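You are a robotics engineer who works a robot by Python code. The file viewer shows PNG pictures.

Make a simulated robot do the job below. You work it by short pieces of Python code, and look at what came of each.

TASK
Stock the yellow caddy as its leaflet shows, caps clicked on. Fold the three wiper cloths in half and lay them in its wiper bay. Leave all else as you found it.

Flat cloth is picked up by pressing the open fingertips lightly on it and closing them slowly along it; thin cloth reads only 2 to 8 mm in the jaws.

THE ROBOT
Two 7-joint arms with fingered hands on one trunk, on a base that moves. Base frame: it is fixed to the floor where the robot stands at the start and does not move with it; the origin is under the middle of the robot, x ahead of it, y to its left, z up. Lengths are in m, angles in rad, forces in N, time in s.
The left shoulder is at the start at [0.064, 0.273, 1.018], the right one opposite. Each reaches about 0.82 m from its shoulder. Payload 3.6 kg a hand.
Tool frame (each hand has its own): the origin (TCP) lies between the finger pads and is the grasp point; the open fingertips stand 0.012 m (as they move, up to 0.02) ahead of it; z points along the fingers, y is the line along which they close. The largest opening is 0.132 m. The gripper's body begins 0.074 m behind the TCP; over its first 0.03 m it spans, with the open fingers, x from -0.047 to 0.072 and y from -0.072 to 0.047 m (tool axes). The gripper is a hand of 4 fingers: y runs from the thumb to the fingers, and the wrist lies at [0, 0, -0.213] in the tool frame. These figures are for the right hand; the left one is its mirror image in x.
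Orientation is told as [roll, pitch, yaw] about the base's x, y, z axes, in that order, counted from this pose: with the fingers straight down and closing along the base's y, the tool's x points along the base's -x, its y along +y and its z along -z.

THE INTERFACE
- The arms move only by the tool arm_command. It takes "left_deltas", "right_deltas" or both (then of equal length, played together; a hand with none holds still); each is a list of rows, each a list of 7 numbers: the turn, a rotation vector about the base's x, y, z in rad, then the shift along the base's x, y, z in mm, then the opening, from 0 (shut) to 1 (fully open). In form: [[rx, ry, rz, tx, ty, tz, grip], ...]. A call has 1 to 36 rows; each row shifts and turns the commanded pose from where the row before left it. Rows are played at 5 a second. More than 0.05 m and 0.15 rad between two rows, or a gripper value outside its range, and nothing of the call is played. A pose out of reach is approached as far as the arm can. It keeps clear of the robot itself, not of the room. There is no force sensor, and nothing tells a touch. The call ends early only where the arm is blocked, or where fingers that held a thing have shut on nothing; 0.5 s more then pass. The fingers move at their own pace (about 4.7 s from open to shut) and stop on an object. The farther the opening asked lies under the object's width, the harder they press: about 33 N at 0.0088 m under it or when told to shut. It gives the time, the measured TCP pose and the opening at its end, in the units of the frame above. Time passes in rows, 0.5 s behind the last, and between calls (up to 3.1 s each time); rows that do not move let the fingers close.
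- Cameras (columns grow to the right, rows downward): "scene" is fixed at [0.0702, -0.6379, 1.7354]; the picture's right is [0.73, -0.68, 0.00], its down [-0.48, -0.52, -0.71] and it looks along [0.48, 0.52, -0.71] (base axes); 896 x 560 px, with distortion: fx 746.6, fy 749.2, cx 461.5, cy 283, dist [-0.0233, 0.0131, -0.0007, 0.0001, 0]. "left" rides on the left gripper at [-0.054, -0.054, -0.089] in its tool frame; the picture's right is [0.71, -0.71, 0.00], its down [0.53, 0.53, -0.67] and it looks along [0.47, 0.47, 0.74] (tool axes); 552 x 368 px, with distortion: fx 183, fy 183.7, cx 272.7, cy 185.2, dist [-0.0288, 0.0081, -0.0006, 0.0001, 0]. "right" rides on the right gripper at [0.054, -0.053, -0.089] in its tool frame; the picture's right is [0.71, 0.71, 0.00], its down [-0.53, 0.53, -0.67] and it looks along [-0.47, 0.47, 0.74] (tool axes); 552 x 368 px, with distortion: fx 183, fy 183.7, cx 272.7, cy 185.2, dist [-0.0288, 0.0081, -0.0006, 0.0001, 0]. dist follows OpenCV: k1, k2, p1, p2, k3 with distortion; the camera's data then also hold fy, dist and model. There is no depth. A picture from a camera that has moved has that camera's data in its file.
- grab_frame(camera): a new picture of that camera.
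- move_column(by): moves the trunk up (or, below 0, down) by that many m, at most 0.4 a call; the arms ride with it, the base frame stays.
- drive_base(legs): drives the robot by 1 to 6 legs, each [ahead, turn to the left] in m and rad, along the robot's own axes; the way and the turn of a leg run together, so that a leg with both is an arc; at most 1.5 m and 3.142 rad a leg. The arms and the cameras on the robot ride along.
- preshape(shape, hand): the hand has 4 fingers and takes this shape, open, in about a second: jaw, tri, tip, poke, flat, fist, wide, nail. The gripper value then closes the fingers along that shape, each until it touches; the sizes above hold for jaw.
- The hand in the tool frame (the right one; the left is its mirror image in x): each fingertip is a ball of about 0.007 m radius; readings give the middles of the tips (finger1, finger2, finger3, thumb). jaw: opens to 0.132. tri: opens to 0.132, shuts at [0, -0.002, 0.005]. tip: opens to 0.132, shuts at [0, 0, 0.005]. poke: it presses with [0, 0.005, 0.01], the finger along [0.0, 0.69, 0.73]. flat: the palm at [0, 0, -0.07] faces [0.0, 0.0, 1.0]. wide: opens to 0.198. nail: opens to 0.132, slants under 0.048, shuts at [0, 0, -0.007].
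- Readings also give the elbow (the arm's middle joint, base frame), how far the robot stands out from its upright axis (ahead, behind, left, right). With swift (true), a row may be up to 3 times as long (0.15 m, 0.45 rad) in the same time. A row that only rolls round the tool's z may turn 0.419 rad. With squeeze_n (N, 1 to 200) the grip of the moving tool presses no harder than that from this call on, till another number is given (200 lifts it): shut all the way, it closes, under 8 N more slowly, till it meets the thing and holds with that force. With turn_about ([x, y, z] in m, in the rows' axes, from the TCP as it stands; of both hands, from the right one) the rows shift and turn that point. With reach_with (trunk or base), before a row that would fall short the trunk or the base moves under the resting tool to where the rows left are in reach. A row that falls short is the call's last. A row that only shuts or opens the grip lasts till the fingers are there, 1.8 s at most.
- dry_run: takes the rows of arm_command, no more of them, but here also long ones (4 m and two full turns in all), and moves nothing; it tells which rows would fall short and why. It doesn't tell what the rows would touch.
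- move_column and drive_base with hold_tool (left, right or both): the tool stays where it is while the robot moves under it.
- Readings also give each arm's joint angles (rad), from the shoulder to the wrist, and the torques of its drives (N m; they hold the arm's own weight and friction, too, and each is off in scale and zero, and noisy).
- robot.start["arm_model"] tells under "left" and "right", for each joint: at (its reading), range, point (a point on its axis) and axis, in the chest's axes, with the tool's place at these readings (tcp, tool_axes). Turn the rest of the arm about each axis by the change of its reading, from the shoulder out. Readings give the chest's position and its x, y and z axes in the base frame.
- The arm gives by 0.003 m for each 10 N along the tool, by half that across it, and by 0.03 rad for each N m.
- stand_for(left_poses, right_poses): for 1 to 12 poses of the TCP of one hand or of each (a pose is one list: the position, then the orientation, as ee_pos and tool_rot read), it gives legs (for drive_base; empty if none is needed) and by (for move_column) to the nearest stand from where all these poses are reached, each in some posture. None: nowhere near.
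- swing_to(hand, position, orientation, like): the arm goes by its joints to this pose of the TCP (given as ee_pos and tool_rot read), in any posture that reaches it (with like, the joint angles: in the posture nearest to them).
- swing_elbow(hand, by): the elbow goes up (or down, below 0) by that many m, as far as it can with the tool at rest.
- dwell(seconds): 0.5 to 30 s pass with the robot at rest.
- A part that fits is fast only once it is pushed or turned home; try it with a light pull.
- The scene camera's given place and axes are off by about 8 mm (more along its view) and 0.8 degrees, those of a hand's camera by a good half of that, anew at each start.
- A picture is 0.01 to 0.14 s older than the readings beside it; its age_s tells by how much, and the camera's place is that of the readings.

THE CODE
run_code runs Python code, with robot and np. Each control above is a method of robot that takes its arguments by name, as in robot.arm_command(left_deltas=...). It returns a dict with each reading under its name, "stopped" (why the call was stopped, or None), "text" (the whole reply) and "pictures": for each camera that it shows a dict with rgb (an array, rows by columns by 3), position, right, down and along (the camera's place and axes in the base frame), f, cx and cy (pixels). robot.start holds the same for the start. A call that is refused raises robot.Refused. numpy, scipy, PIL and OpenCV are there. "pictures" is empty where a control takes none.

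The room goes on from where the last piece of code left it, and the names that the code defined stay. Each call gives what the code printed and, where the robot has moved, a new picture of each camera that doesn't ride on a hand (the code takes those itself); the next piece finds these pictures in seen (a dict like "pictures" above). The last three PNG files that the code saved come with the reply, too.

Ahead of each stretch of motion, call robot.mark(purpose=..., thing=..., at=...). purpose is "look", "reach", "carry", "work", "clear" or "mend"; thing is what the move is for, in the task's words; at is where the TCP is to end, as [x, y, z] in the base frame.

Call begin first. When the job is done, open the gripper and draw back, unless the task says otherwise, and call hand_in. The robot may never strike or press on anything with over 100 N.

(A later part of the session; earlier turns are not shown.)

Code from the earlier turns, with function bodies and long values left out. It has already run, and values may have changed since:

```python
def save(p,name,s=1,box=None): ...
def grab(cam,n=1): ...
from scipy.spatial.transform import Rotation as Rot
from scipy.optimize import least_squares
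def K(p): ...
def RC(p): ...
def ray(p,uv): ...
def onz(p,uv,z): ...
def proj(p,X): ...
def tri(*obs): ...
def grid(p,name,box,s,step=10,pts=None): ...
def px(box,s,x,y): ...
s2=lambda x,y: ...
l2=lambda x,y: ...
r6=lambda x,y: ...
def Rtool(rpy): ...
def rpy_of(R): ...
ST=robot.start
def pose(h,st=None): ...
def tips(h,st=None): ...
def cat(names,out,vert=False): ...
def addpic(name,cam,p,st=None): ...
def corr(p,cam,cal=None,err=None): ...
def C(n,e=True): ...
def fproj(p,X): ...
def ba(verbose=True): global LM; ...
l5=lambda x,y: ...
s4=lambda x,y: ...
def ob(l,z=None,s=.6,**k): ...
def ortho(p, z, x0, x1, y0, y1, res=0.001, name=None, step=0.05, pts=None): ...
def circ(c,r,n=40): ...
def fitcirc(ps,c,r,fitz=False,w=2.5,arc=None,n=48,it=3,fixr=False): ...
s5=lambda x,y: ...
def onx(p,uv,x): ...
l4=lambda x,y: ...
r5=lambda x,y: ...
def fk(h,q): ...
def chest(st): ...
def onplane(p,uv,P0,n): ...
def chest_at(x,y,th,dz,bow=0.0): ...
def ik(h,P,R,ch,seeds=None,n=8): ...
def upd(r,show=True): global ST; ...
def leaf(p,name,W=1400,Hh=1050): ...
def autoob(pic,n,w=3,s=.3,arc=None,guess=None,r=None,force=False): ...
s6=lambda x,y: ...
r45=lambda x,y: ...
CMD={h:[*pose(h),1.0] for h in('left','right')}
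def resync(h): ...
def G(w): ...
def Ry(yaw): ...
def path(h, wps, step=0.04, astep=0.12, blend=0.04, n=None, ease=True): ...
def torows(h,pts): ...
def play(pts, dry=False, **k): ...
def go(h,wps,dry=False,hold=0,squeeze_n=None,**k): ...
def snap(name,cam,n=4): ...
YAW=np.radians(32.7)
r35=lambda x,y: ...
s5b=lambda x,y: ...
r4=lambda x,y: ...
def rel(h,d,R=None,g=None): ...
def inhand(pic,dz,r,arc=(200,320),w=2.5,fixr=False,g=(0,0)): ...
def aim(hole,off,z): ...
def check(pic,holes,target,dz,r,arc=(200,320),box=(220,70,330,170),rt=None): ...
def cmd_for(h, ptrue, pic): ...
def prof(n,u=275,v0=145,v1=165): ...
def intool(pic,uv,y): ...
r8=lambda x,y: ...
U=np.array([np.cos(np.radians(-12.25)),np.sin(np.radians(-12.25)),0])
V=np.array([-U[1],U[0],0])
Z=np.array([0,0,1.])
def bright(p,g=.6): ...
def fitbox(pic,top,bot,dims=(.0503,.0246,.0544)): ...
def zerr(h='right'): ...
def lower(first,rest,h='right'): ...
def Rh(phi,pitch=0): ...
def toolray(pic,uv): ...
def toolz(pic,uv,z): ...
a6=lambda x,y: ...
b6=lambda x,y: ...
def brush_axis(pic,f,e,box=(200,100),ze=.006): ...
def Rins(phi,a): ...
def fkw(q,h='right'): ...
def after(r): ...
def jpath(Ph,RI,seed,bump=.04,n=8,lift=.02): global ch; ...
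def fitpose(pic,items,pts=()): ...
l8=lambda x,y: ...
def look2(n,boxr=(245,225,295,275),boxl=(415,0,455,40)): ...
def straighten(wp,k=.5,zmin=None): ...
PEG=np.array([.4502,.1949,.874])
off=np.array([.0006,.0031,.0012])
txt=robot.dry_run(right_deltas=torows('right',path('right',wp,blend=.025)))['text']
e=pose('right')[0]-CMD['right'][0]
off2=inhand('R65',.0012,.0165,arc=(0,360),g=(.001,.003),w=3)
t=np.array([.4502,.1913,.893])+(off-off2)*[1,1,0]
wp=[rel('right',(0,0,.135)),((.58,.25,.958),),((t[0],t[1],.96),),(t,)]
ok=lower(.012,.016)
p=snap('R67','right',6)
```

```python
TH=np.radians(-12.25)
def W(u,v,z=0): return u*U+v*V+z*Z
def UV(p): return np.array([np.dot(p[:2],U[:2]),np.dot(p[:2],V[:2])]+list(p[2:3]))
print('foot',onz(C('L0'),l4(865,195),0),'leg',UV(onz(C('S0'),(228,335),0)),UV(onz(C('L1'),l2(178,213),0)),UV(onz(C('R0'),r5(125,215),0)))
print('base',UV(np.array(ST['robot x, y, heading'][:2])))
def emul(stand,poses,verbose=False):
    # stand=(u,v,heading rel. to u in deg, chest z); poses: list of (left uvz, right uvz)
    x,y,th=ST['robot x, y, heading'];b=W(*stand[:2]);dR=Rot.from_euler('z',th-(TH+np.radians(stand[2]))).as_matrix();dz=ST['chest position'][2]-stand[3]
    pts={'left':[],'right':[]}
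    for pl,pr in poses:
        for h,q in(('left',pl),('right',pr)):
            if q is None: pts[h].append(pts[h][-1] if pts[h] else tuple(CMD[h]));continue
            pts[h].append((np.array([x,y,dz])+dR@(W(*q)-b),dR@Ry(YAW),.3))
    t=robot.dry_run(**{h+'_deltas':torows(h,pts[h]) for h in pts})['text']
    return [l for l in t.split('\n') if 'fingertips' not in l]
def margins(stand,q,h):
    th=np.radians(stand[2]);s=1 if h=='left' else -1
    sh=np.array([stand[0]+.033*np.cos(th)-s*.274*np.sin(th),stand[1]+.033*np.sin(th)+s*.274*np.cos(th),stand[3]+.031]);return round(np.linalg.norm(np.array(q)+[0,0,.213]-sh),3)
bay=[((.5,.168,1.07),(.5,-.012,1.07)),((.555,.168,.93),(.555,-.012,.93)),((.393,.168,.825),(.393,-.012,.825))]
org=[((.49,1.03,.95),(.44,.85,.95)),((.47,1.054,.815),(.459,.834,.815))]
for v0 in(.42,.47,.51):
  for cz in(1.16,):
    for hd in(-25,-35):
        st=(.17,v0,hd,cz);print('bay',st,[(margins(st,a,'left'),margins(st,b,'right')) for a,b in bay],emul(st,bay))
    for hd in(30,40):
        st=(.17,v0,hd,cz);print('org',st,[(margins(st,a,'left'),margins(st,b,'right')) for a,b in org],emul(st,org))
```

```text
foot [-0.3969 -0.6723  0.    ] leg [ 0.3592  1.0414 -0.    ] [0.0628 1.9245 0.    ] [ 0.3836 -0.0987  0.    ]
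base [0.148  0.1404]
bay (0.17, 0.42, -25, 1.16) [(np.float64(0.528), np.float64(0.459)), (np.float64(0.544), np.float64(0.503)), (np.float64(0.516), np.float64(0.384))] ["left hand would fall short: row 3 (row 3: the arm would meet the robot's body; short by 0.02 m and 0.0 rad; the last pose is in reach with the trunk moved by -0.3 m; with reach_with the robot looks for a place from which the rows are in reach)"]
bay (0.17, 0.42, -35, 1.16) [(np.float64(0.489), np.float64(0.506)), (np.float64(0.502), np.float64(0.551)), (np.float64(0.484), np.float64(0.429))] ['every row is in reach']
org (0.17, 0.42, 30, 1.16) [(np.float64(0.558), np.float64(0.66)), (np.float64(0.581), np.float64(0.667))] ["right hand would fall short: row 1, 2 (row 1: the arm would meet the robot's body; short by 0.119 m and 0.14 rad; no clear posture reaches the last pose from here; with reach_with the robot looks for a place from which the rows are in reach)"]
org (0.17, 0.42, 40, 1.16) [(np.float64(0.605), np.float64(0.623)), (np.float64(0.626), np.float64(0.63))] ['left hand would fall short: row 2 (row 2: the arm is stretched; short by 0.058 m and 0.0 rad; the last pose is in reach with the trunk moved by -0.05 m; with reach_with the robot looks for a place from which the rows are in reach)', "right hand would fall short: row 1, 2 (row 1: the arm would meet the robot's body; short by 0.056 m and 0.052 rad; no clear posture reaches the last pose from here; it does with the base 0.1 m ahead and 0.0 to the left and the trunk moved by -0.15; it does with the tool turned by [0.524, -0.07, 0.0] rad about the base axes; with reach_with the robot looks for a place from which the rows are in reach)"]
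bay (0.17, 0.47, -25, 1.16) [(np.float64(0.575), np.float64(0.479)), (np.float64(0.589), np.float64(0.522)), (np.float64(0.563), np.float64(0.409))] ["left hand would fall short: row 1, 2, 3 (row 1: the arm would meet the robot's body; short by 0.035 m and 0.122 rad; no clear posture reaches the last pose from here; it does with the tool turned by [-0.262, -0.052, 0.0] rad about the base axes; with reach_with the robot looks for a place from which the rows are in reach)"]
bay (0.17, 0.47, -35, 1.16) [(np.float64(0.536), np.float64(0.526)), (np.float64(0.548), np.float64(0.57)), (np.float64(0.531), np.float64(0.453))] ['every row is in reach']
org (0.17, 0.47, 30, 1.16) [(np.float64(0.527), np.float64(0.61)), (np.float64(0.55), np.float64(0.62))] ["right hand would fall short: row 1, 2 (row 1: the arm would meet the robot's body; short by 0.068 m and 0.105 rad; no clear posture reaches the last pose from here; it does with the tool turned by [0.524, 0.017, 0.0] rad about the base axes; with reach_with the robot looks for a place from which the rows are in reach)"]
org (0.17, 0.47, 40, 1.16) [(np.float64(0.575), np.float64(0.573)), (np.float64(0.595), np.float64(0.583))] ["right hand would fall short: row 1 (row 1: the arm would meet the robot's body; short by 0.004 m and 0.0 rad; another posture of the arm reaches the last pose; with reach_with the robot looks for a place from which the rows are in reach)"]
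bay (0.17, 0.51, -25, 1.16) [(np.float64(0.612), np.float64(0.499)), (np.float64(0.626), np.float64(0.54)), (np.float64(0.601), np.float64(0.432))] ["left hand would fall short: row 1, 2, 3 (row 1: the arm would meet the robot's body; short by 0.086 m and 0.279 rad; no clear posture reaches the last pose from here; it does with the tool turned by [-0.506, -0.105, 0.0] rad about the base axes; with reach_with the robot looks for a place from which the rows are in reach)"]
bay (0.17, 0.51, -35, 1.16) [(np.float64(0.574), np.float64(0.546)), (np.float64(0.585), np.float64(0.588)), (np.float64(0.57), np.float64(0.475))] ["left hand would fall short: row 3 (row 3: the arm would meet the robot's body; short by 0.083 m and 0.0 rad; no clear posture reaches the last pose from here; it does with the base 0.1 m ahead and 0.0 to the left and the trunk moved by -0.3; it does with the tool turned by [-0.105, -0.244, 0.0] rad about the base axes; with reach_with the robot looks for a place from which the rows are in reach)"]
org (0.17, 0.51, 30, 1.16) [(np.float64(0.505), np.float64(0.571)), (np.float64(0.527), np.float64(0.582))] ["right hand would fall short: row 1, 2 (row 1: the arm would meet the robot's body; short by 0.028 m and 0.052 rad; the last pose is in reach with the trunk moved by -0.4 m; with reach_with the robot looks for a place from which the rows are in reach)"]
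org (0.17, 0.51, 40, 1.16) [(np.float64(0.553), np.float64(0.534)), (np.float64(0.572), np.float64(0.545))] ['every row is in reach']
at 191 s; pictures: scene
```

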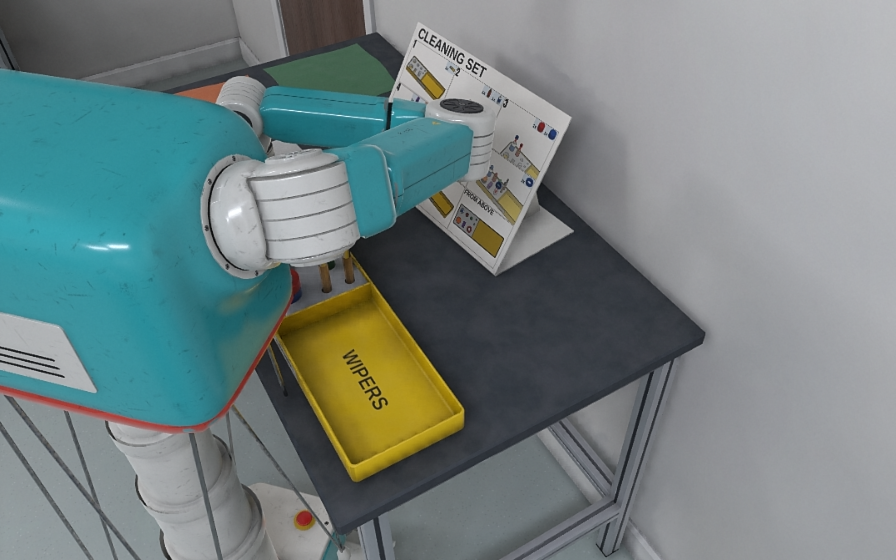

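```python
def base_uv(): 
    x,y,th=ST['robot x, y, heading'];return np.array([*UV(np.array([x,y])),np.degrees(th-TH)])
def simlegs(legs,b=None):
    u,v,h=base_uv() if b is None else b;h=np.radians(h)
    for d,a in legs:
        c=d*(np.sinc(a/2/np.pi));u+=c*np.cos(h+a/2);v+=c*np.sin(h+a/2);h+=a
    return np.array([u,v,np.degrees(h)])
wht=[((.47,.752,.9),(.456,.532,.9)),((.463,.752,.815),(.463,.532,.815)),((.463,.732,.95),(.463,.552,.95)),((.49,.66,1.075),(.52,.485,1.075))]
print(emul((.17,.42,25,1.24),wht),emul((.17,.42,-35,1.24),bay))
def solve_legs(mk,x0,goal):
    s=least_squares(lambda x:(simlegs(mk(x))-goal)*[100,100,1],x0);return [[float(a),float(b)] for a,b in mk(s.x)]
legs=solve_legs(lambda x:[[-.15,x[0]],[x[1],0],[0,x[2]]],[.6,.4,-.9],[.168,.42,25]);print(legs,simlegs(legs[:1]),simlegs(legs))
robot.mark(purpose='reach',thing='white wiper cloth',at=[.56,.43,.97])
after(robot.drive_base(legs=legs));print(base_uv())
l=snap('L68','left',6);p=snap('R68','right',6)
save(l,'l.png',2);save(p,'r.png',2)
```

```text
['every row is in reach'] ['every row is in reach']
[[-0.15, 0.5800489237852243], [0.41884037837658766, 0.0], [0.0, -0.9115194441559474]] [ 0.0754  0.0115 77.2262] [ 0.168  0.42  25.   ]
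stopped None [0.2385, 0.4054, 0.212] [0.243, 0.407, 1.239]
left [0.6847, 0.6807, 1.3025] [0.002, -0.005, 0.21] [1.852, 0.792, -1.072, 1.23, -1.309, 2.004, -0.637]
right [0.5326, 0.3922, 0.9707] [-0.004, 0.0, 0.036] [1.164, 0.543, -1.223, 2.204, 1.285, -1.707, 0.429]
[ 0.1471  0.4468 24.3967]
at 198 s; pictures: scene, l.png, r.png
```

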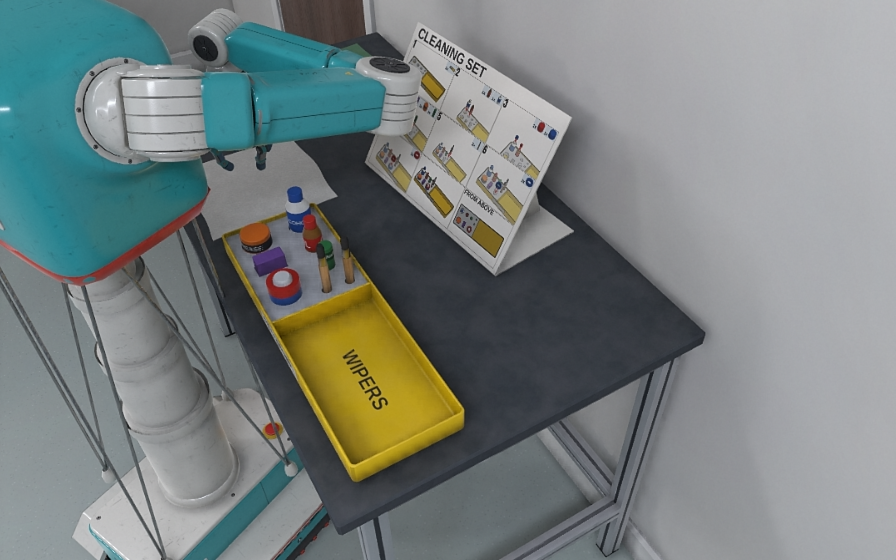

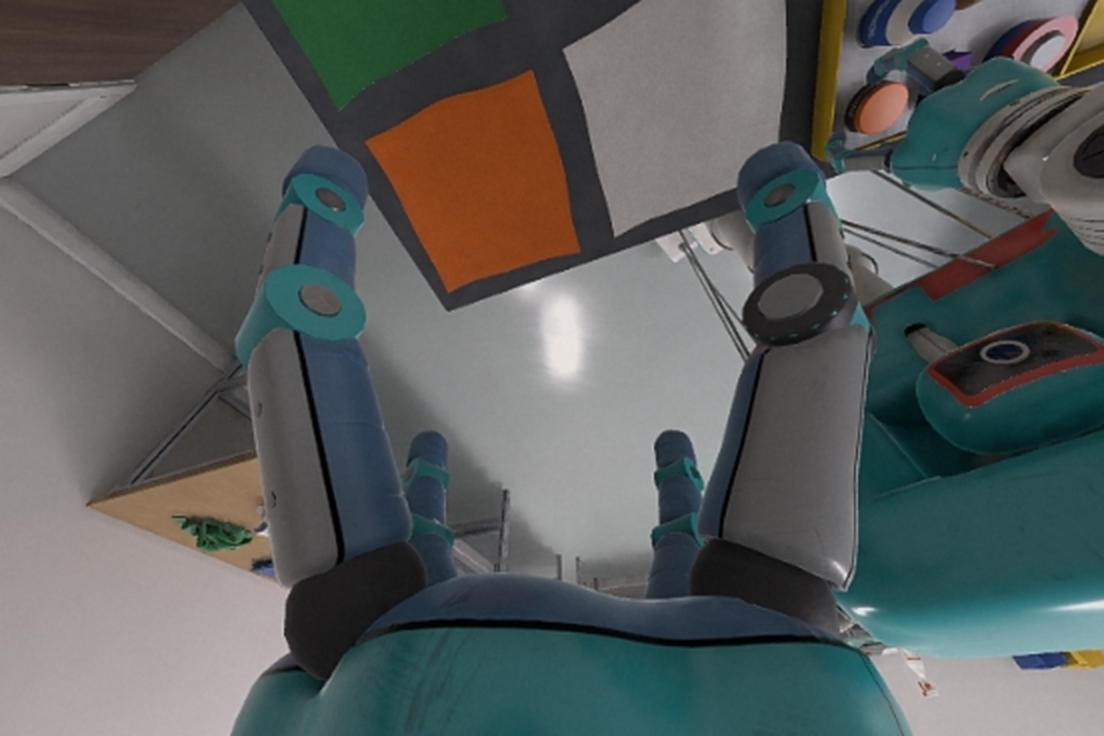

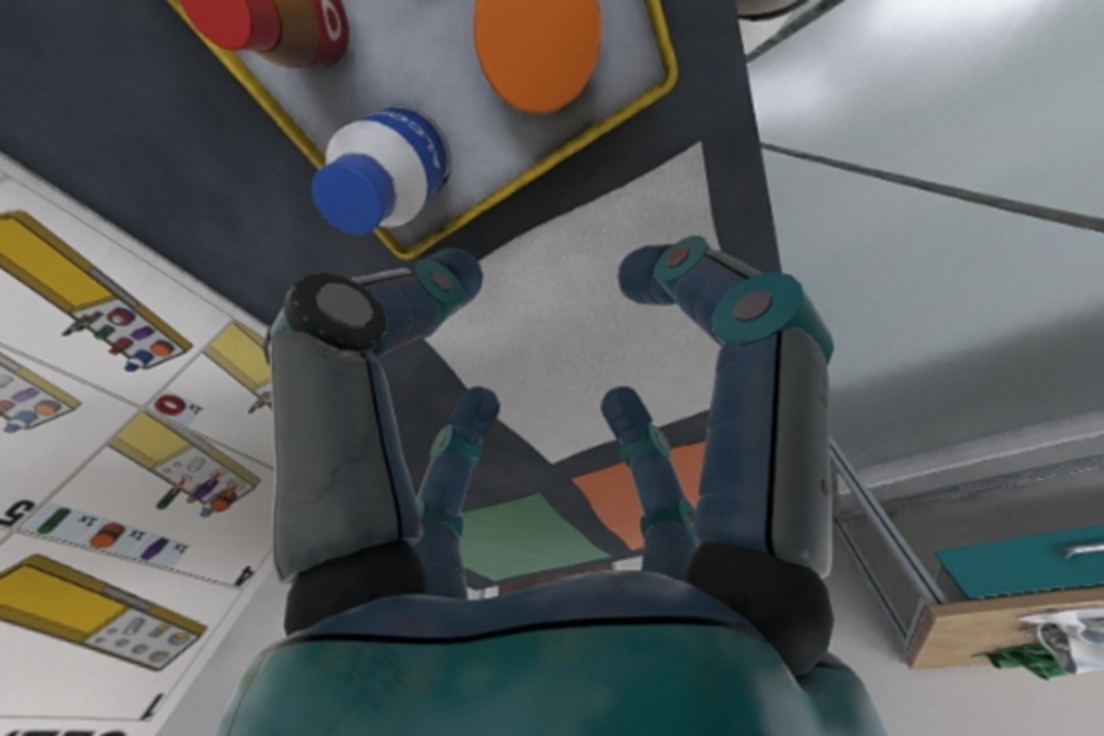

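```python
AL=np.radians(8)
def cloth_R(h,o,al=AL):
    # o: outward unit vector along the fold line
    vv=o if h=='left' else -o;yl=np.arctan2(vv[1],vv[0])-np.pi/2
    R0=Ry(yl+np.radians(45 if h=='left' else -45))
    return Rot.from_rotvec(np.cross(Z,o)*al).as_matrix()@R0,R0.T@o
def tcp_for(h,A,o,w,al=AL):
    R,ot=cloth_R(h,o,al);rho=max(w/2+.007,.0105);return A-R@(ot*rho*.7071+[0,0,.005]),R
def both(wl,wr,dry=False,hold=0,squeeze_n=None,**k):
    n=max(len(path('left',wl,**k)),len(path('right',wr,**k)));k2={a:b for a,b in k.items() if a!='n'}
    pts={'left':path('left',wl,n=n,**k2),'right':path('right',wr,n=n,**k2)}
    for h in pts: pts[h]+=[pts[h][-1]]*hold
    if dry:
        t=robot.dry_run(**{h+'_deltas':torows(h,pts[h][:36]) for h in pts})['text'];print(n,[l for l in t.split('\n') if 'fingertips' not in l]);return t.startswith('every')
    return play(pts,**({'squeeze_n':squeeze_n} if squeeze_n else {}))
def anchors(ml,mr,inset=.025,z=.807):
    o=(ml-mr)*[1,1,0];o/=np.linalg.norm(o)
    A={'left':ml-o*inset,'right':mr+o*inset}
    for h in A: A[h][2]=z
    return A,{'left':o,'right':-o}
W0=.064
A,O=anchors(np.array([.614,.6515,0]),np.array([.5645,.406,0]))
T={h:tcp_for(h,A[h],O[h],W0) for h in A};print(T['left'][0],T['right'][0],T['left'][1][:,2],T['right'][1][:,2])
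wl=[(T['left'][0]+[0,0,.12],T['left'][1],G(W0)),(T['left'][0]+[0,0,.04],)]
wr=[(T['right'][0]+[0,0,.13],T['right'][1],G(W0)),(T['right'][0]+[0,0,.04],)]
assert both(wl,wr,dry=True)
robot.mark(purpose='reach',thing='white wiper cloth',at=list(T['right'][0]))
both(wl,wr)
print(ST['left_elbow'],ST['right_elbow'])
l=snap('L69','left',6);p=snap('R69','right',6)
save(l,'l.png',2);save(p,'r.png',2)
ortho(l,.8,.42,.78,.34,.72,.0005,'a.png',.05,pts=list(tips('left'))+[A['left']]);ortho(p,.8,.42,.78,.34,.72,.0005,'b.png',.05,pts=list(tips('right'))+[A['right']]);cat(['a.png','b.png'],'s.png')
import os;os.remove('a.png');os.remove('b.png')
```

```text
[0.6038 0.6009 0.8158] [0.5747 0.4566 0.8158] [-0.0275 -0.1364 -0.9903] [ 0.0275  0.1364 -0.9903]
13 ['every row is in reach']
left t 202.0 at [0.6028 0.6004 0.8575] err mm [-1.  -0.5  1.7] rot err [ 0.002 -0.001 -0.003] w 0.0637 q [ 1.26  0.69 -1.61  1.74 -1.74  1.06  0.13]
right t 202.0 at [0.5747 0.4565 0.8558] err mm [-0.  -0.1  0. ] rot err [-0.001  0.001  0.001] w 0.0634 q [ 0.91  0.39 -1.25  1.84  0.92 -1.5   1.15]
[0.477, 0.8589, 1.188] [0.5921, 0.1389, 1.0679]
at 202 s; pictures: scene, l.png, r.png, s.png
```

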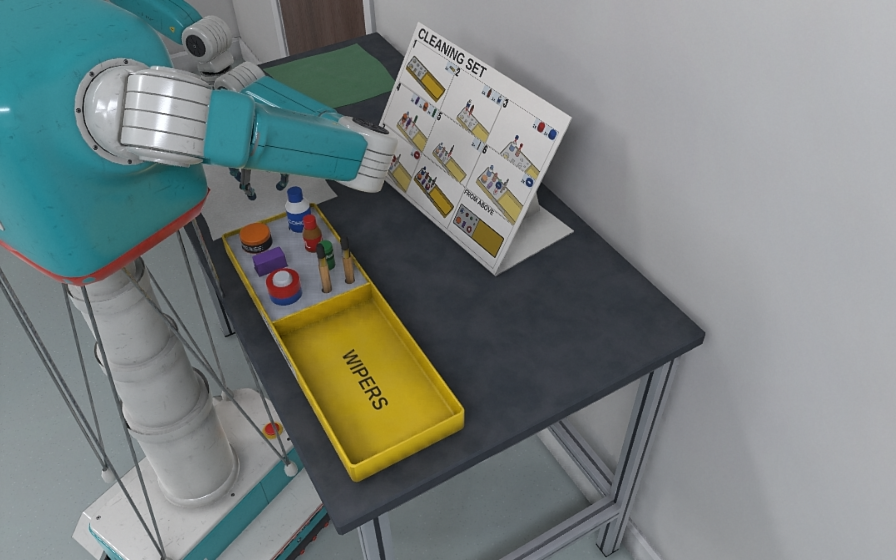

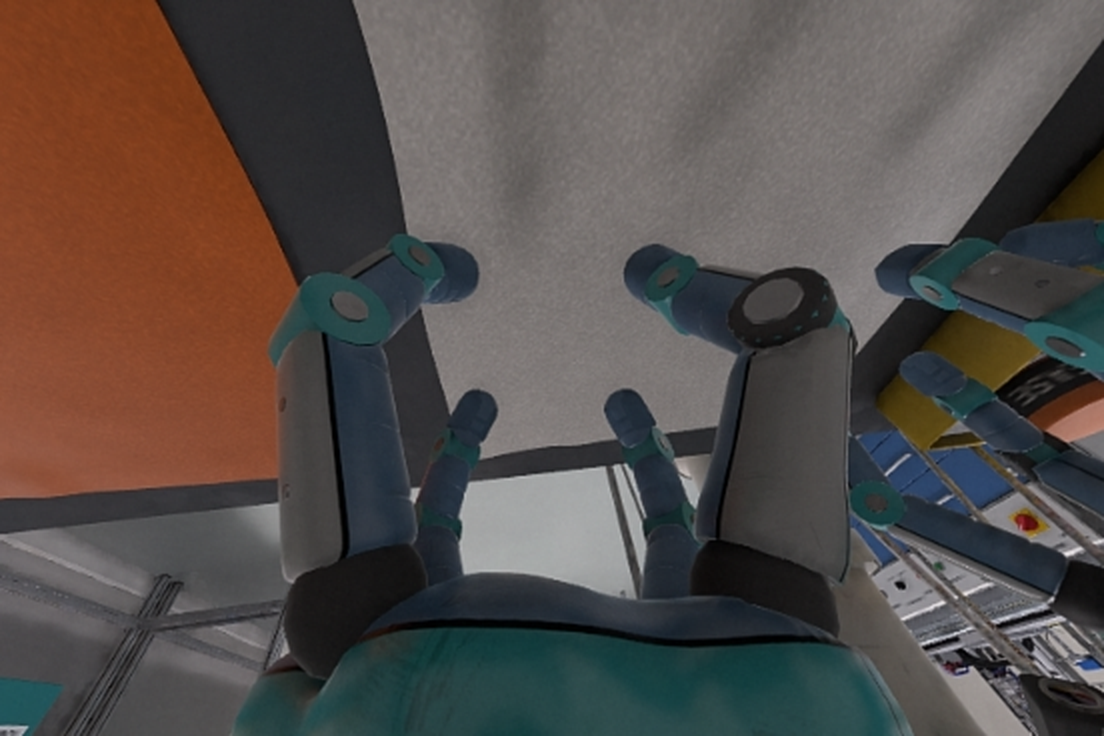

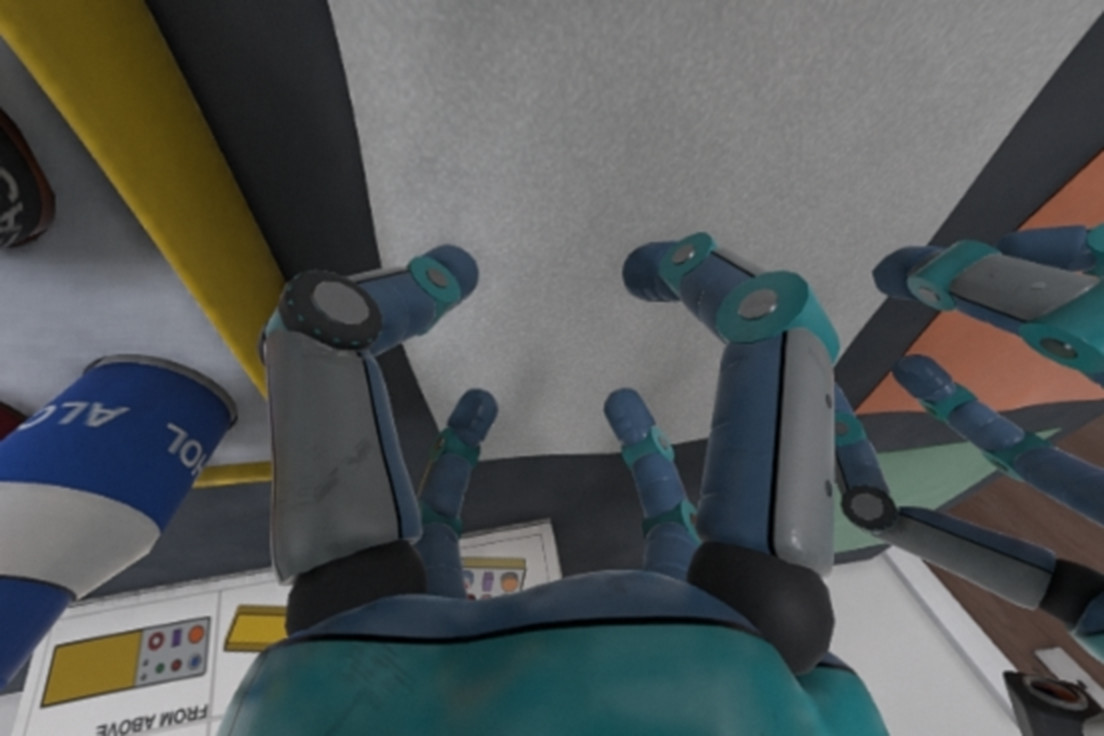

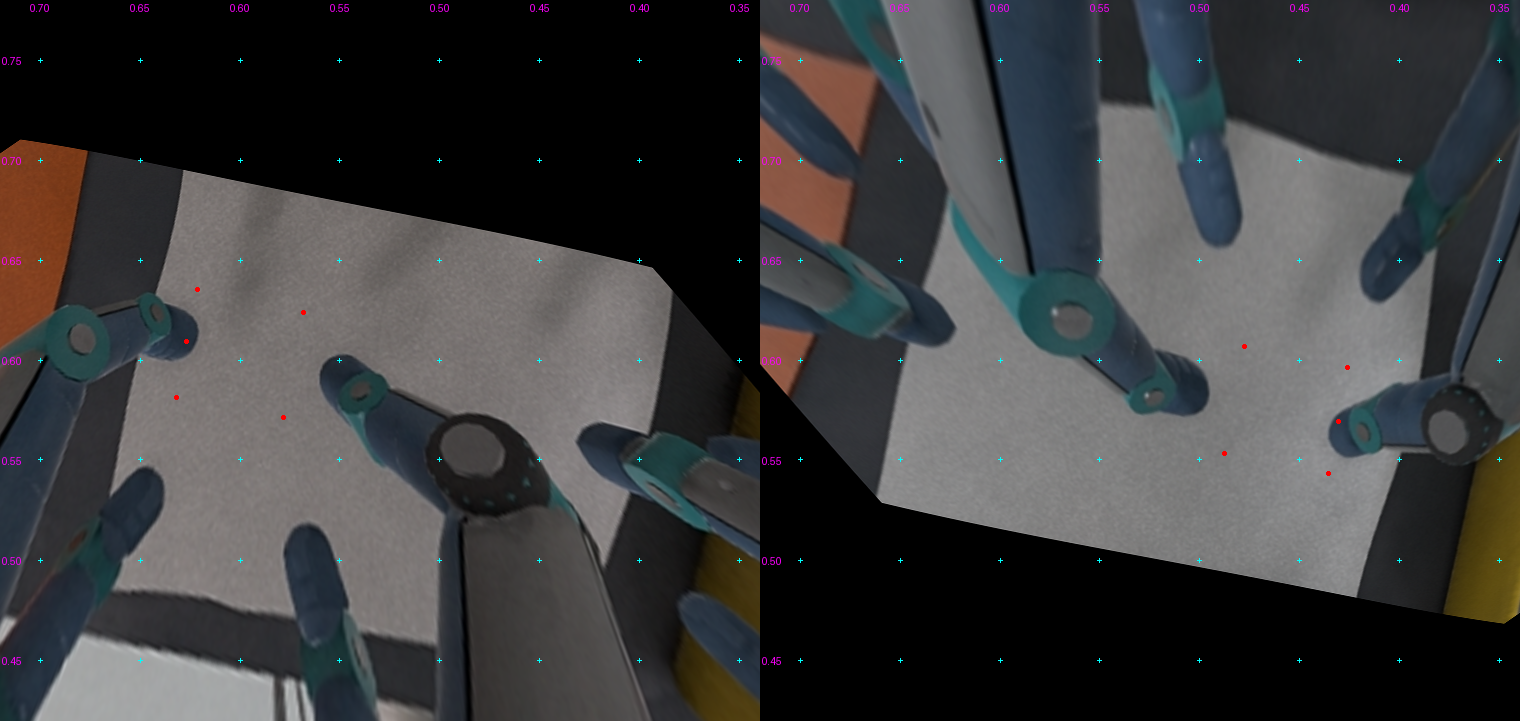

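```python
for h in A: A[h]=A[h]-.006*V+.001*U
def touch(A,O,press=.0013,w=W0):
    e0={h:zerr(h) for h in A}
    T={h:tcp_for(h,A[h],O[h],w) for h in A}
    pts={h:path(h,[(T[h][0]+[0,0,.012],T[h][1]),(T[h][0]-[0,0,e0[h]+.0005],)],n=5,blend=.004) for h in A}
    play(pts)
    for i in range(4):
        c={h:zerr(h)-e0[h] for h in A};print('press mm',{h:round(c[h]*1000,1) for h in c})
        d={h:(-.003 if c[h]<.0006 else (c[h]-press if abs(c[h]-press)>.0006 else 0)) for h in A}
        if all(v==0 for v in d.values()): break
        play({h:path(h,[rel(h,(0,0,d[h]))],n=1) for h in A})
    return e0
tq0={h:np.array(ST[h+'_joint torques']) for h in A}
e0=touch(A,O)
for h in A: print(h,np.array(ST[h+'_joint torques'])-tq0[h],ST[h+'_fingertips'],ST[h+'_elbow'])
l=snap('L70','left',6);p=snap('R70','right',6)
save(bright(l,.8),'l.png',3,(130,40,420,280));save(bright(p,.8),'r.png',3,(130,40,420,280))
```

```text
left t 203.5 at [0.6026 0.5949 0.8175] err mm [-0.9  0.1  3.9] rot err [ 0.003 -0.003 -0.001] w 0.064 q [ 1.2   0.62 -1.64  1.65 -1.8   1.02  0.12]
right t 203.5 at [0.5738 0.4509 0.8159] err mm [-0.6  0.4  0.6] rot err [-0.003 -0.001  0.004] w 0.0634 q [ 0.85  0.38 -1.3   1.77  0.85 -1.42  1.11]
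press mm {'left': np.float64(2.2), 'right': np.float64(0.6)}
left t 204.2 at [0.6027 0.595  0.8175] err mm [-0.8  0.2  3. ] rot err [ 0.005 -0.002 -0.003] w 0.064 q [ 1.2   0.62 -1.64  1.65 -1.8   1.02  0.12]
right t 204.2 at [0.5738 0.4507 0.8158] err mm [-0.6  0.2  1.2] rot err [-0.004 -0.001  0.003] w 0.0637 q [ 0.85  0.38 -1.3   1.77  0.85 -1.42  1.11]
press mm {'left': np.float64(1.3), 'right': np.float64(1.2)}
left [-1.86  0.07 -0.99 -0.49 -0.21 -0.04 -0.1 ] [[-0.0383, -0.0002, 0.0048], [0.0, 0.0389, 0.0049], [0.0385, -0.0008, 0.0053], [0.0, -0.0381, 0.0053]] [0.4769, 0.845, 1.162]
right [-1.63  1.16 -1.05  0.    0.12 -0.33  0.03] [[0.0377, -0.0008, 0.0052], [-0.0002, 0.0385, 0.0039], [-0.0377, 0.0003, 0.0047], [-0.0005, -0.0381, 0.0053]] [0.5799, 0.1341, 1.0519]
at 204 s; pictures: scene, l.png, r.png
```

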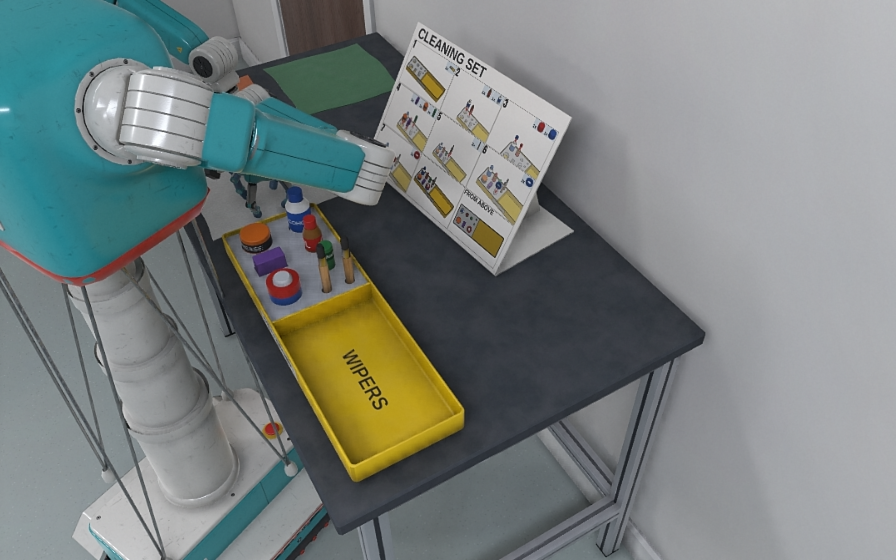

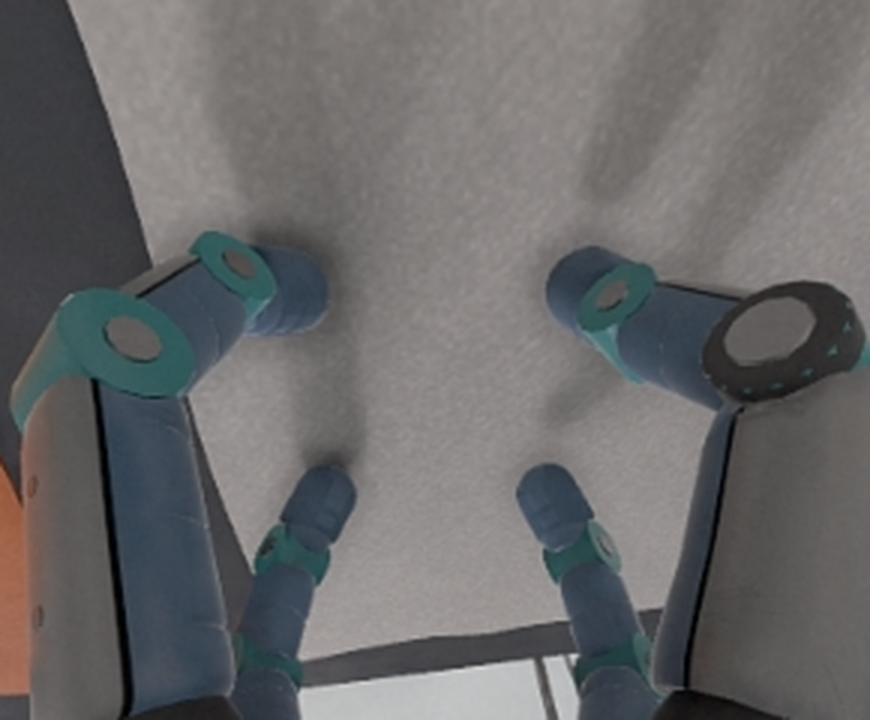

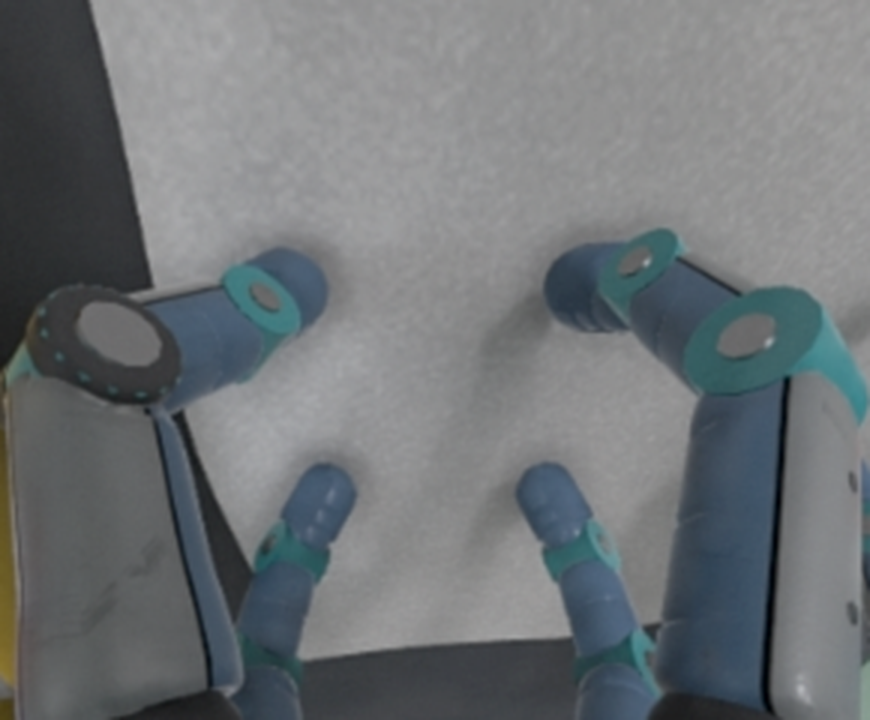

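```python
def pinch(O,w0=W0,extra=.0004):
    pts={}
    for h in O:
        T0=tcp_for(h,np.zeros(3),O[h],w0)[0];Ac=CMD[h][0]-T0
        ws=list(np.arange(w0-.004,.007,-.004))+[0,0,0]
        pts[h]=[(tcp_for(h,Ac-[0,0,extra*min(1,i/4)],O[h],w)[0],CMD[h][1],G(w)) for i,w in enumerate(ws)]
    play(pts,squeeze_n=40)
    for h in O: print(h,ST[h+'_fingertips'])
robot.mark(purpose='work',thing='white wiper cloth',at=list(CMD['right'][0]))
pinch(O)
l=snap('L71','left',6);p=snap('R71','right',6)
save(bright(l,.8),'l.png',2);save(bright(p,.8),'r.png',2)
```

```text
STOPPED stopped in row 15 (right hand): the held thing left the tool; the commanded pose is now the measured one
left t 209.5 at [0.6065 0.6149 0.8131] err mm [-0.9  0.5  1.8] rot err [ 0.003  0.001 -0.002] w 0.0176 q [ 1.2   0.65 -1.66  1.63 -1.76  0.99  0.06]
right t 209.5 at [0.5704 0.4311 0.8163] err mm [-0.1  0.1  4.9] rot err [-0.002 -0.004  0.003] w 0.0 q [ 0.83  0.44 -1.3   1.84  0.84 -1.43  1.12]
t: 209.5
left_ee_pos: [0.6065, 0.6149, 0.8131]
left_tool_rot: [-0.096, 0.098, 0.58]
left_gripper_width: 0.0176
left_shape: jaw
left_fingertips: [[-0.0072, 0.0, 0.0005], [0.0003, 0.0056, -0.0005], [0.0043, 0.0008, -0.0017], [0.0007, -0.0057, 0.0004]]
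left_joint angles: [1.197, 0.654, -1.658, 1.634, -1.765, 0.988, 0.059]
left_joint torques: [12.85, 3.36, 4.36, -0.01, 0.14, -0.1, -0.04]
left_elbow: [0.4721, 0.8551, 1.1657]
right_ee_pos: [0.5704, 0.4311, 0.8163]
right_tool_rot: [0.101, 0.095, -0.976]
right_gripper_width: 0.0
right_shape: jaw
right_fingertips: [[0.0039, -0.0011, 0.0086], [-0.0004, 0.0057, 0.0099], [-0.0031, -0.0001, 0.0083], [0.0, -0.0047, 0.007]]
right_joint angles: [0.829, 0.442, -1.3, 1.84, 0.84, -1.426, 1.117]
right_joint torques: [9.73, 1.27, 4.54, 2.25, 0.02, 0.1, -0.03]
right_elbow: [0.579, 0.1139, 1.0519]
left joints allow a turn about the tool's z of: [2.967, -3.665]
right joints allow a turn about the tool's z of: [2.618, -5.061]
trunk travel left (down, up): [-0.516, 0.16]
robot x, y, heading: [0.2384, 0.4058, 0.212]
stands out: [0.51, 0.26, 0.46, 0.41]
chest position: [0.2423, 0.4072, 1.2384]
chest axes: [[0.978, 0.2085, -0.0084], [-0.2085, 0.978, 0.0001], [0.0082, 0.0017, 1.0]]
stopped in row 15 (right hand): the held thing left the tool; the commanded pose is now the measured one
Traceback (most recent call last):
  File "code89", line 11, in <module>
    pinch(O)
    ~~~~~^^^
  File "code89", line 8, in pinch
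    play(pts,squeeze_n=40)
    ~~~~^^^^^^^^^^^^^^^^^^
  File "code13", line 54, in play
    raise RuntimeError('stopped')
RuntimeError: stopped
at 210 s; pictures: scene
```

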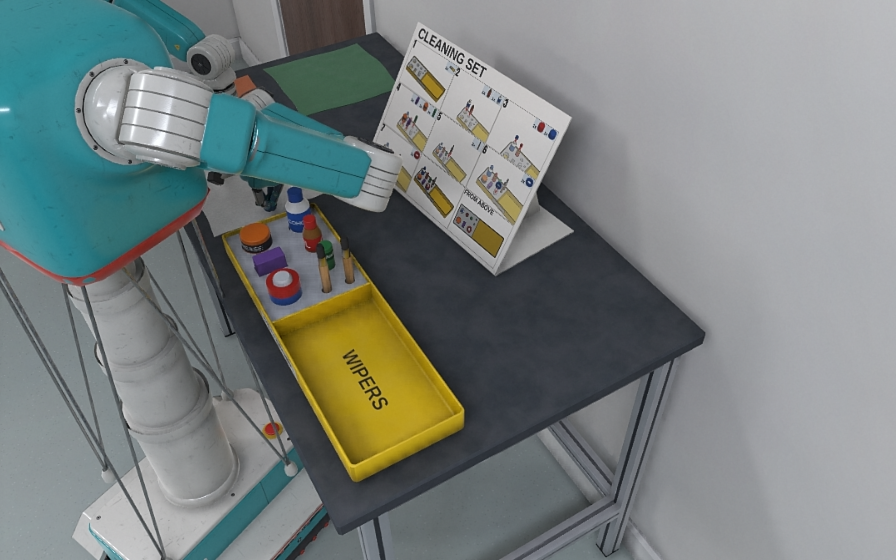

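```python
l=snap('L71','left',6);p=snap('R71','right',6)
save(bright(l,.8),'l.png',2.5);save(bright(p,.8),'r.png',2.5)
print(CMD['left'][2],CMD['right'][2])
```

```text
0.0 0.0
at 213 s; pictures: l.png, r.png
```

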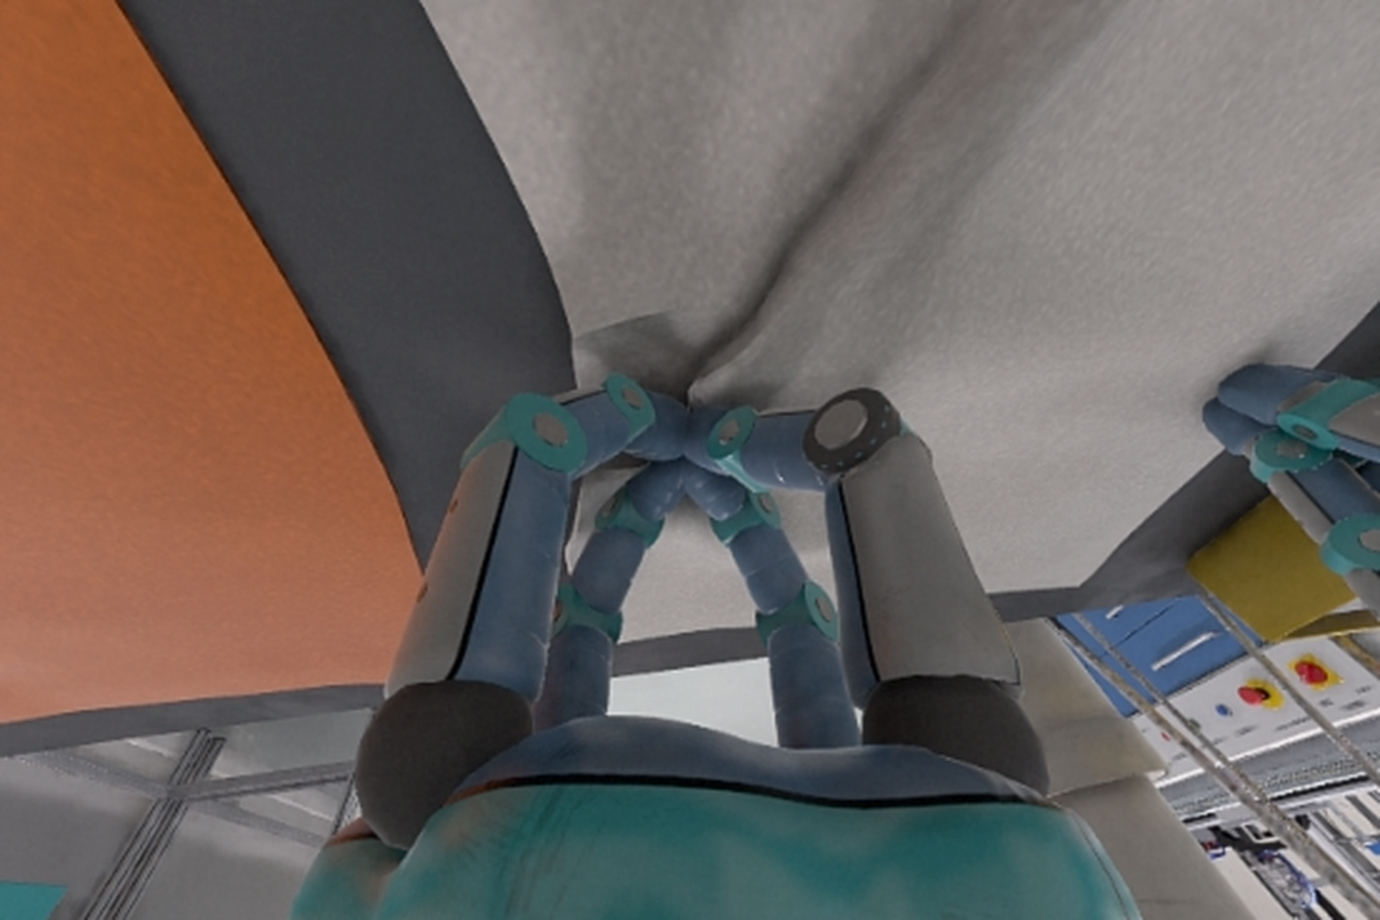

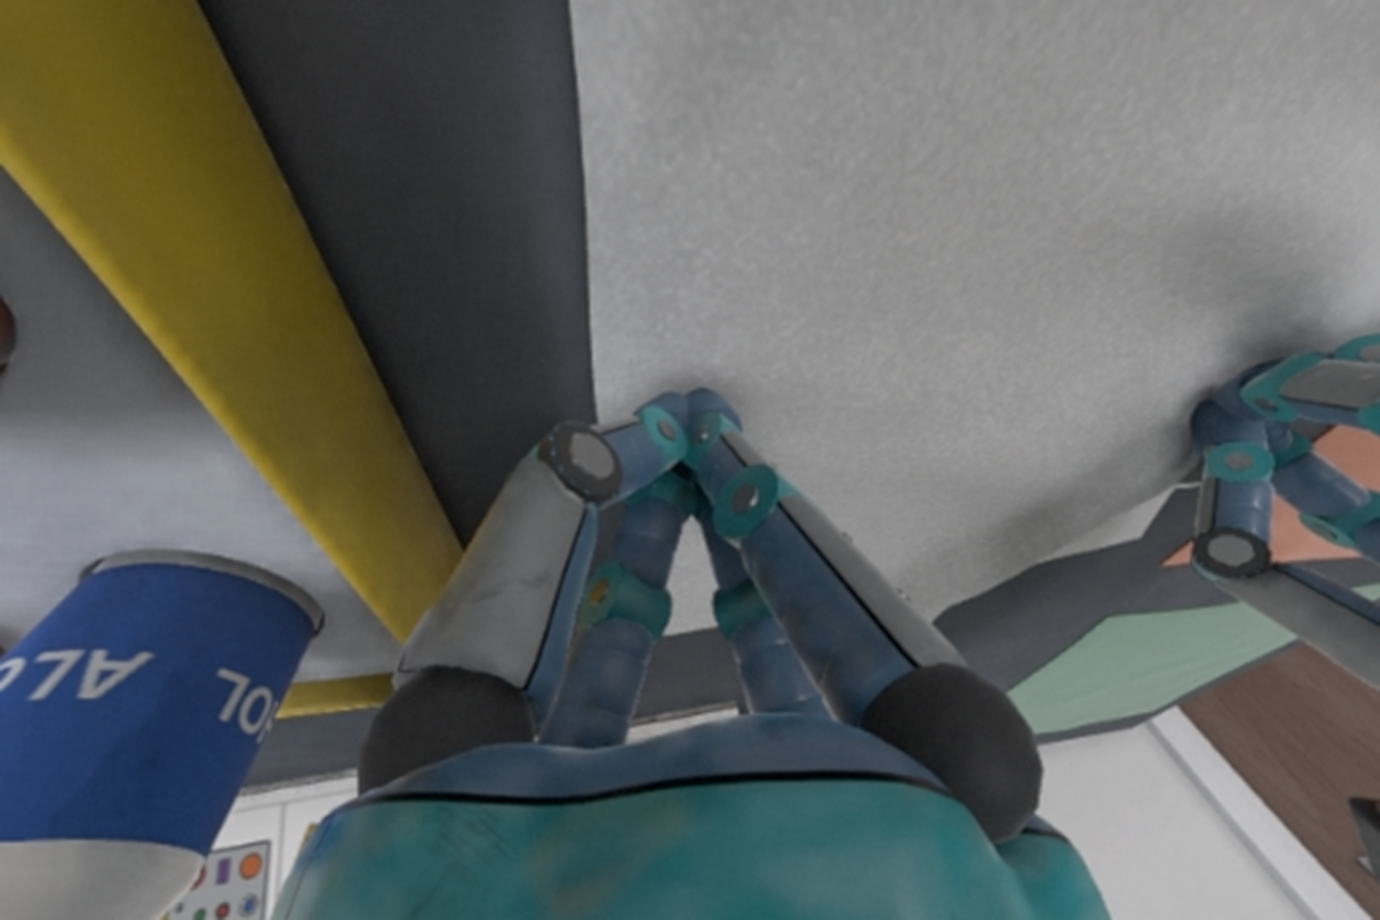

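```python
s=snap('S71','scene',4)
for n,f in(('L70','a'),('L71','b'),('R70','c'),('R71','d')): ortho(bright(C(n),.8),.801,.42,.78,.34,.72,.0006,f+'.png',.05)
cat(['a.png','b.png'],'e.png');cat(['c.png','d.png'],'f.png');cat(['e.png','f.png'],'s.png',True)
for f in 'abcdef': os.remove(f+'.png')
save(bright(C('L71'),.7),'l.png',8,(210,110,340,230));save(s,'s2.png',6,(170,120,350,250))
```

```text
at 216 s; pictures: s.png, l.png, s2.png
```

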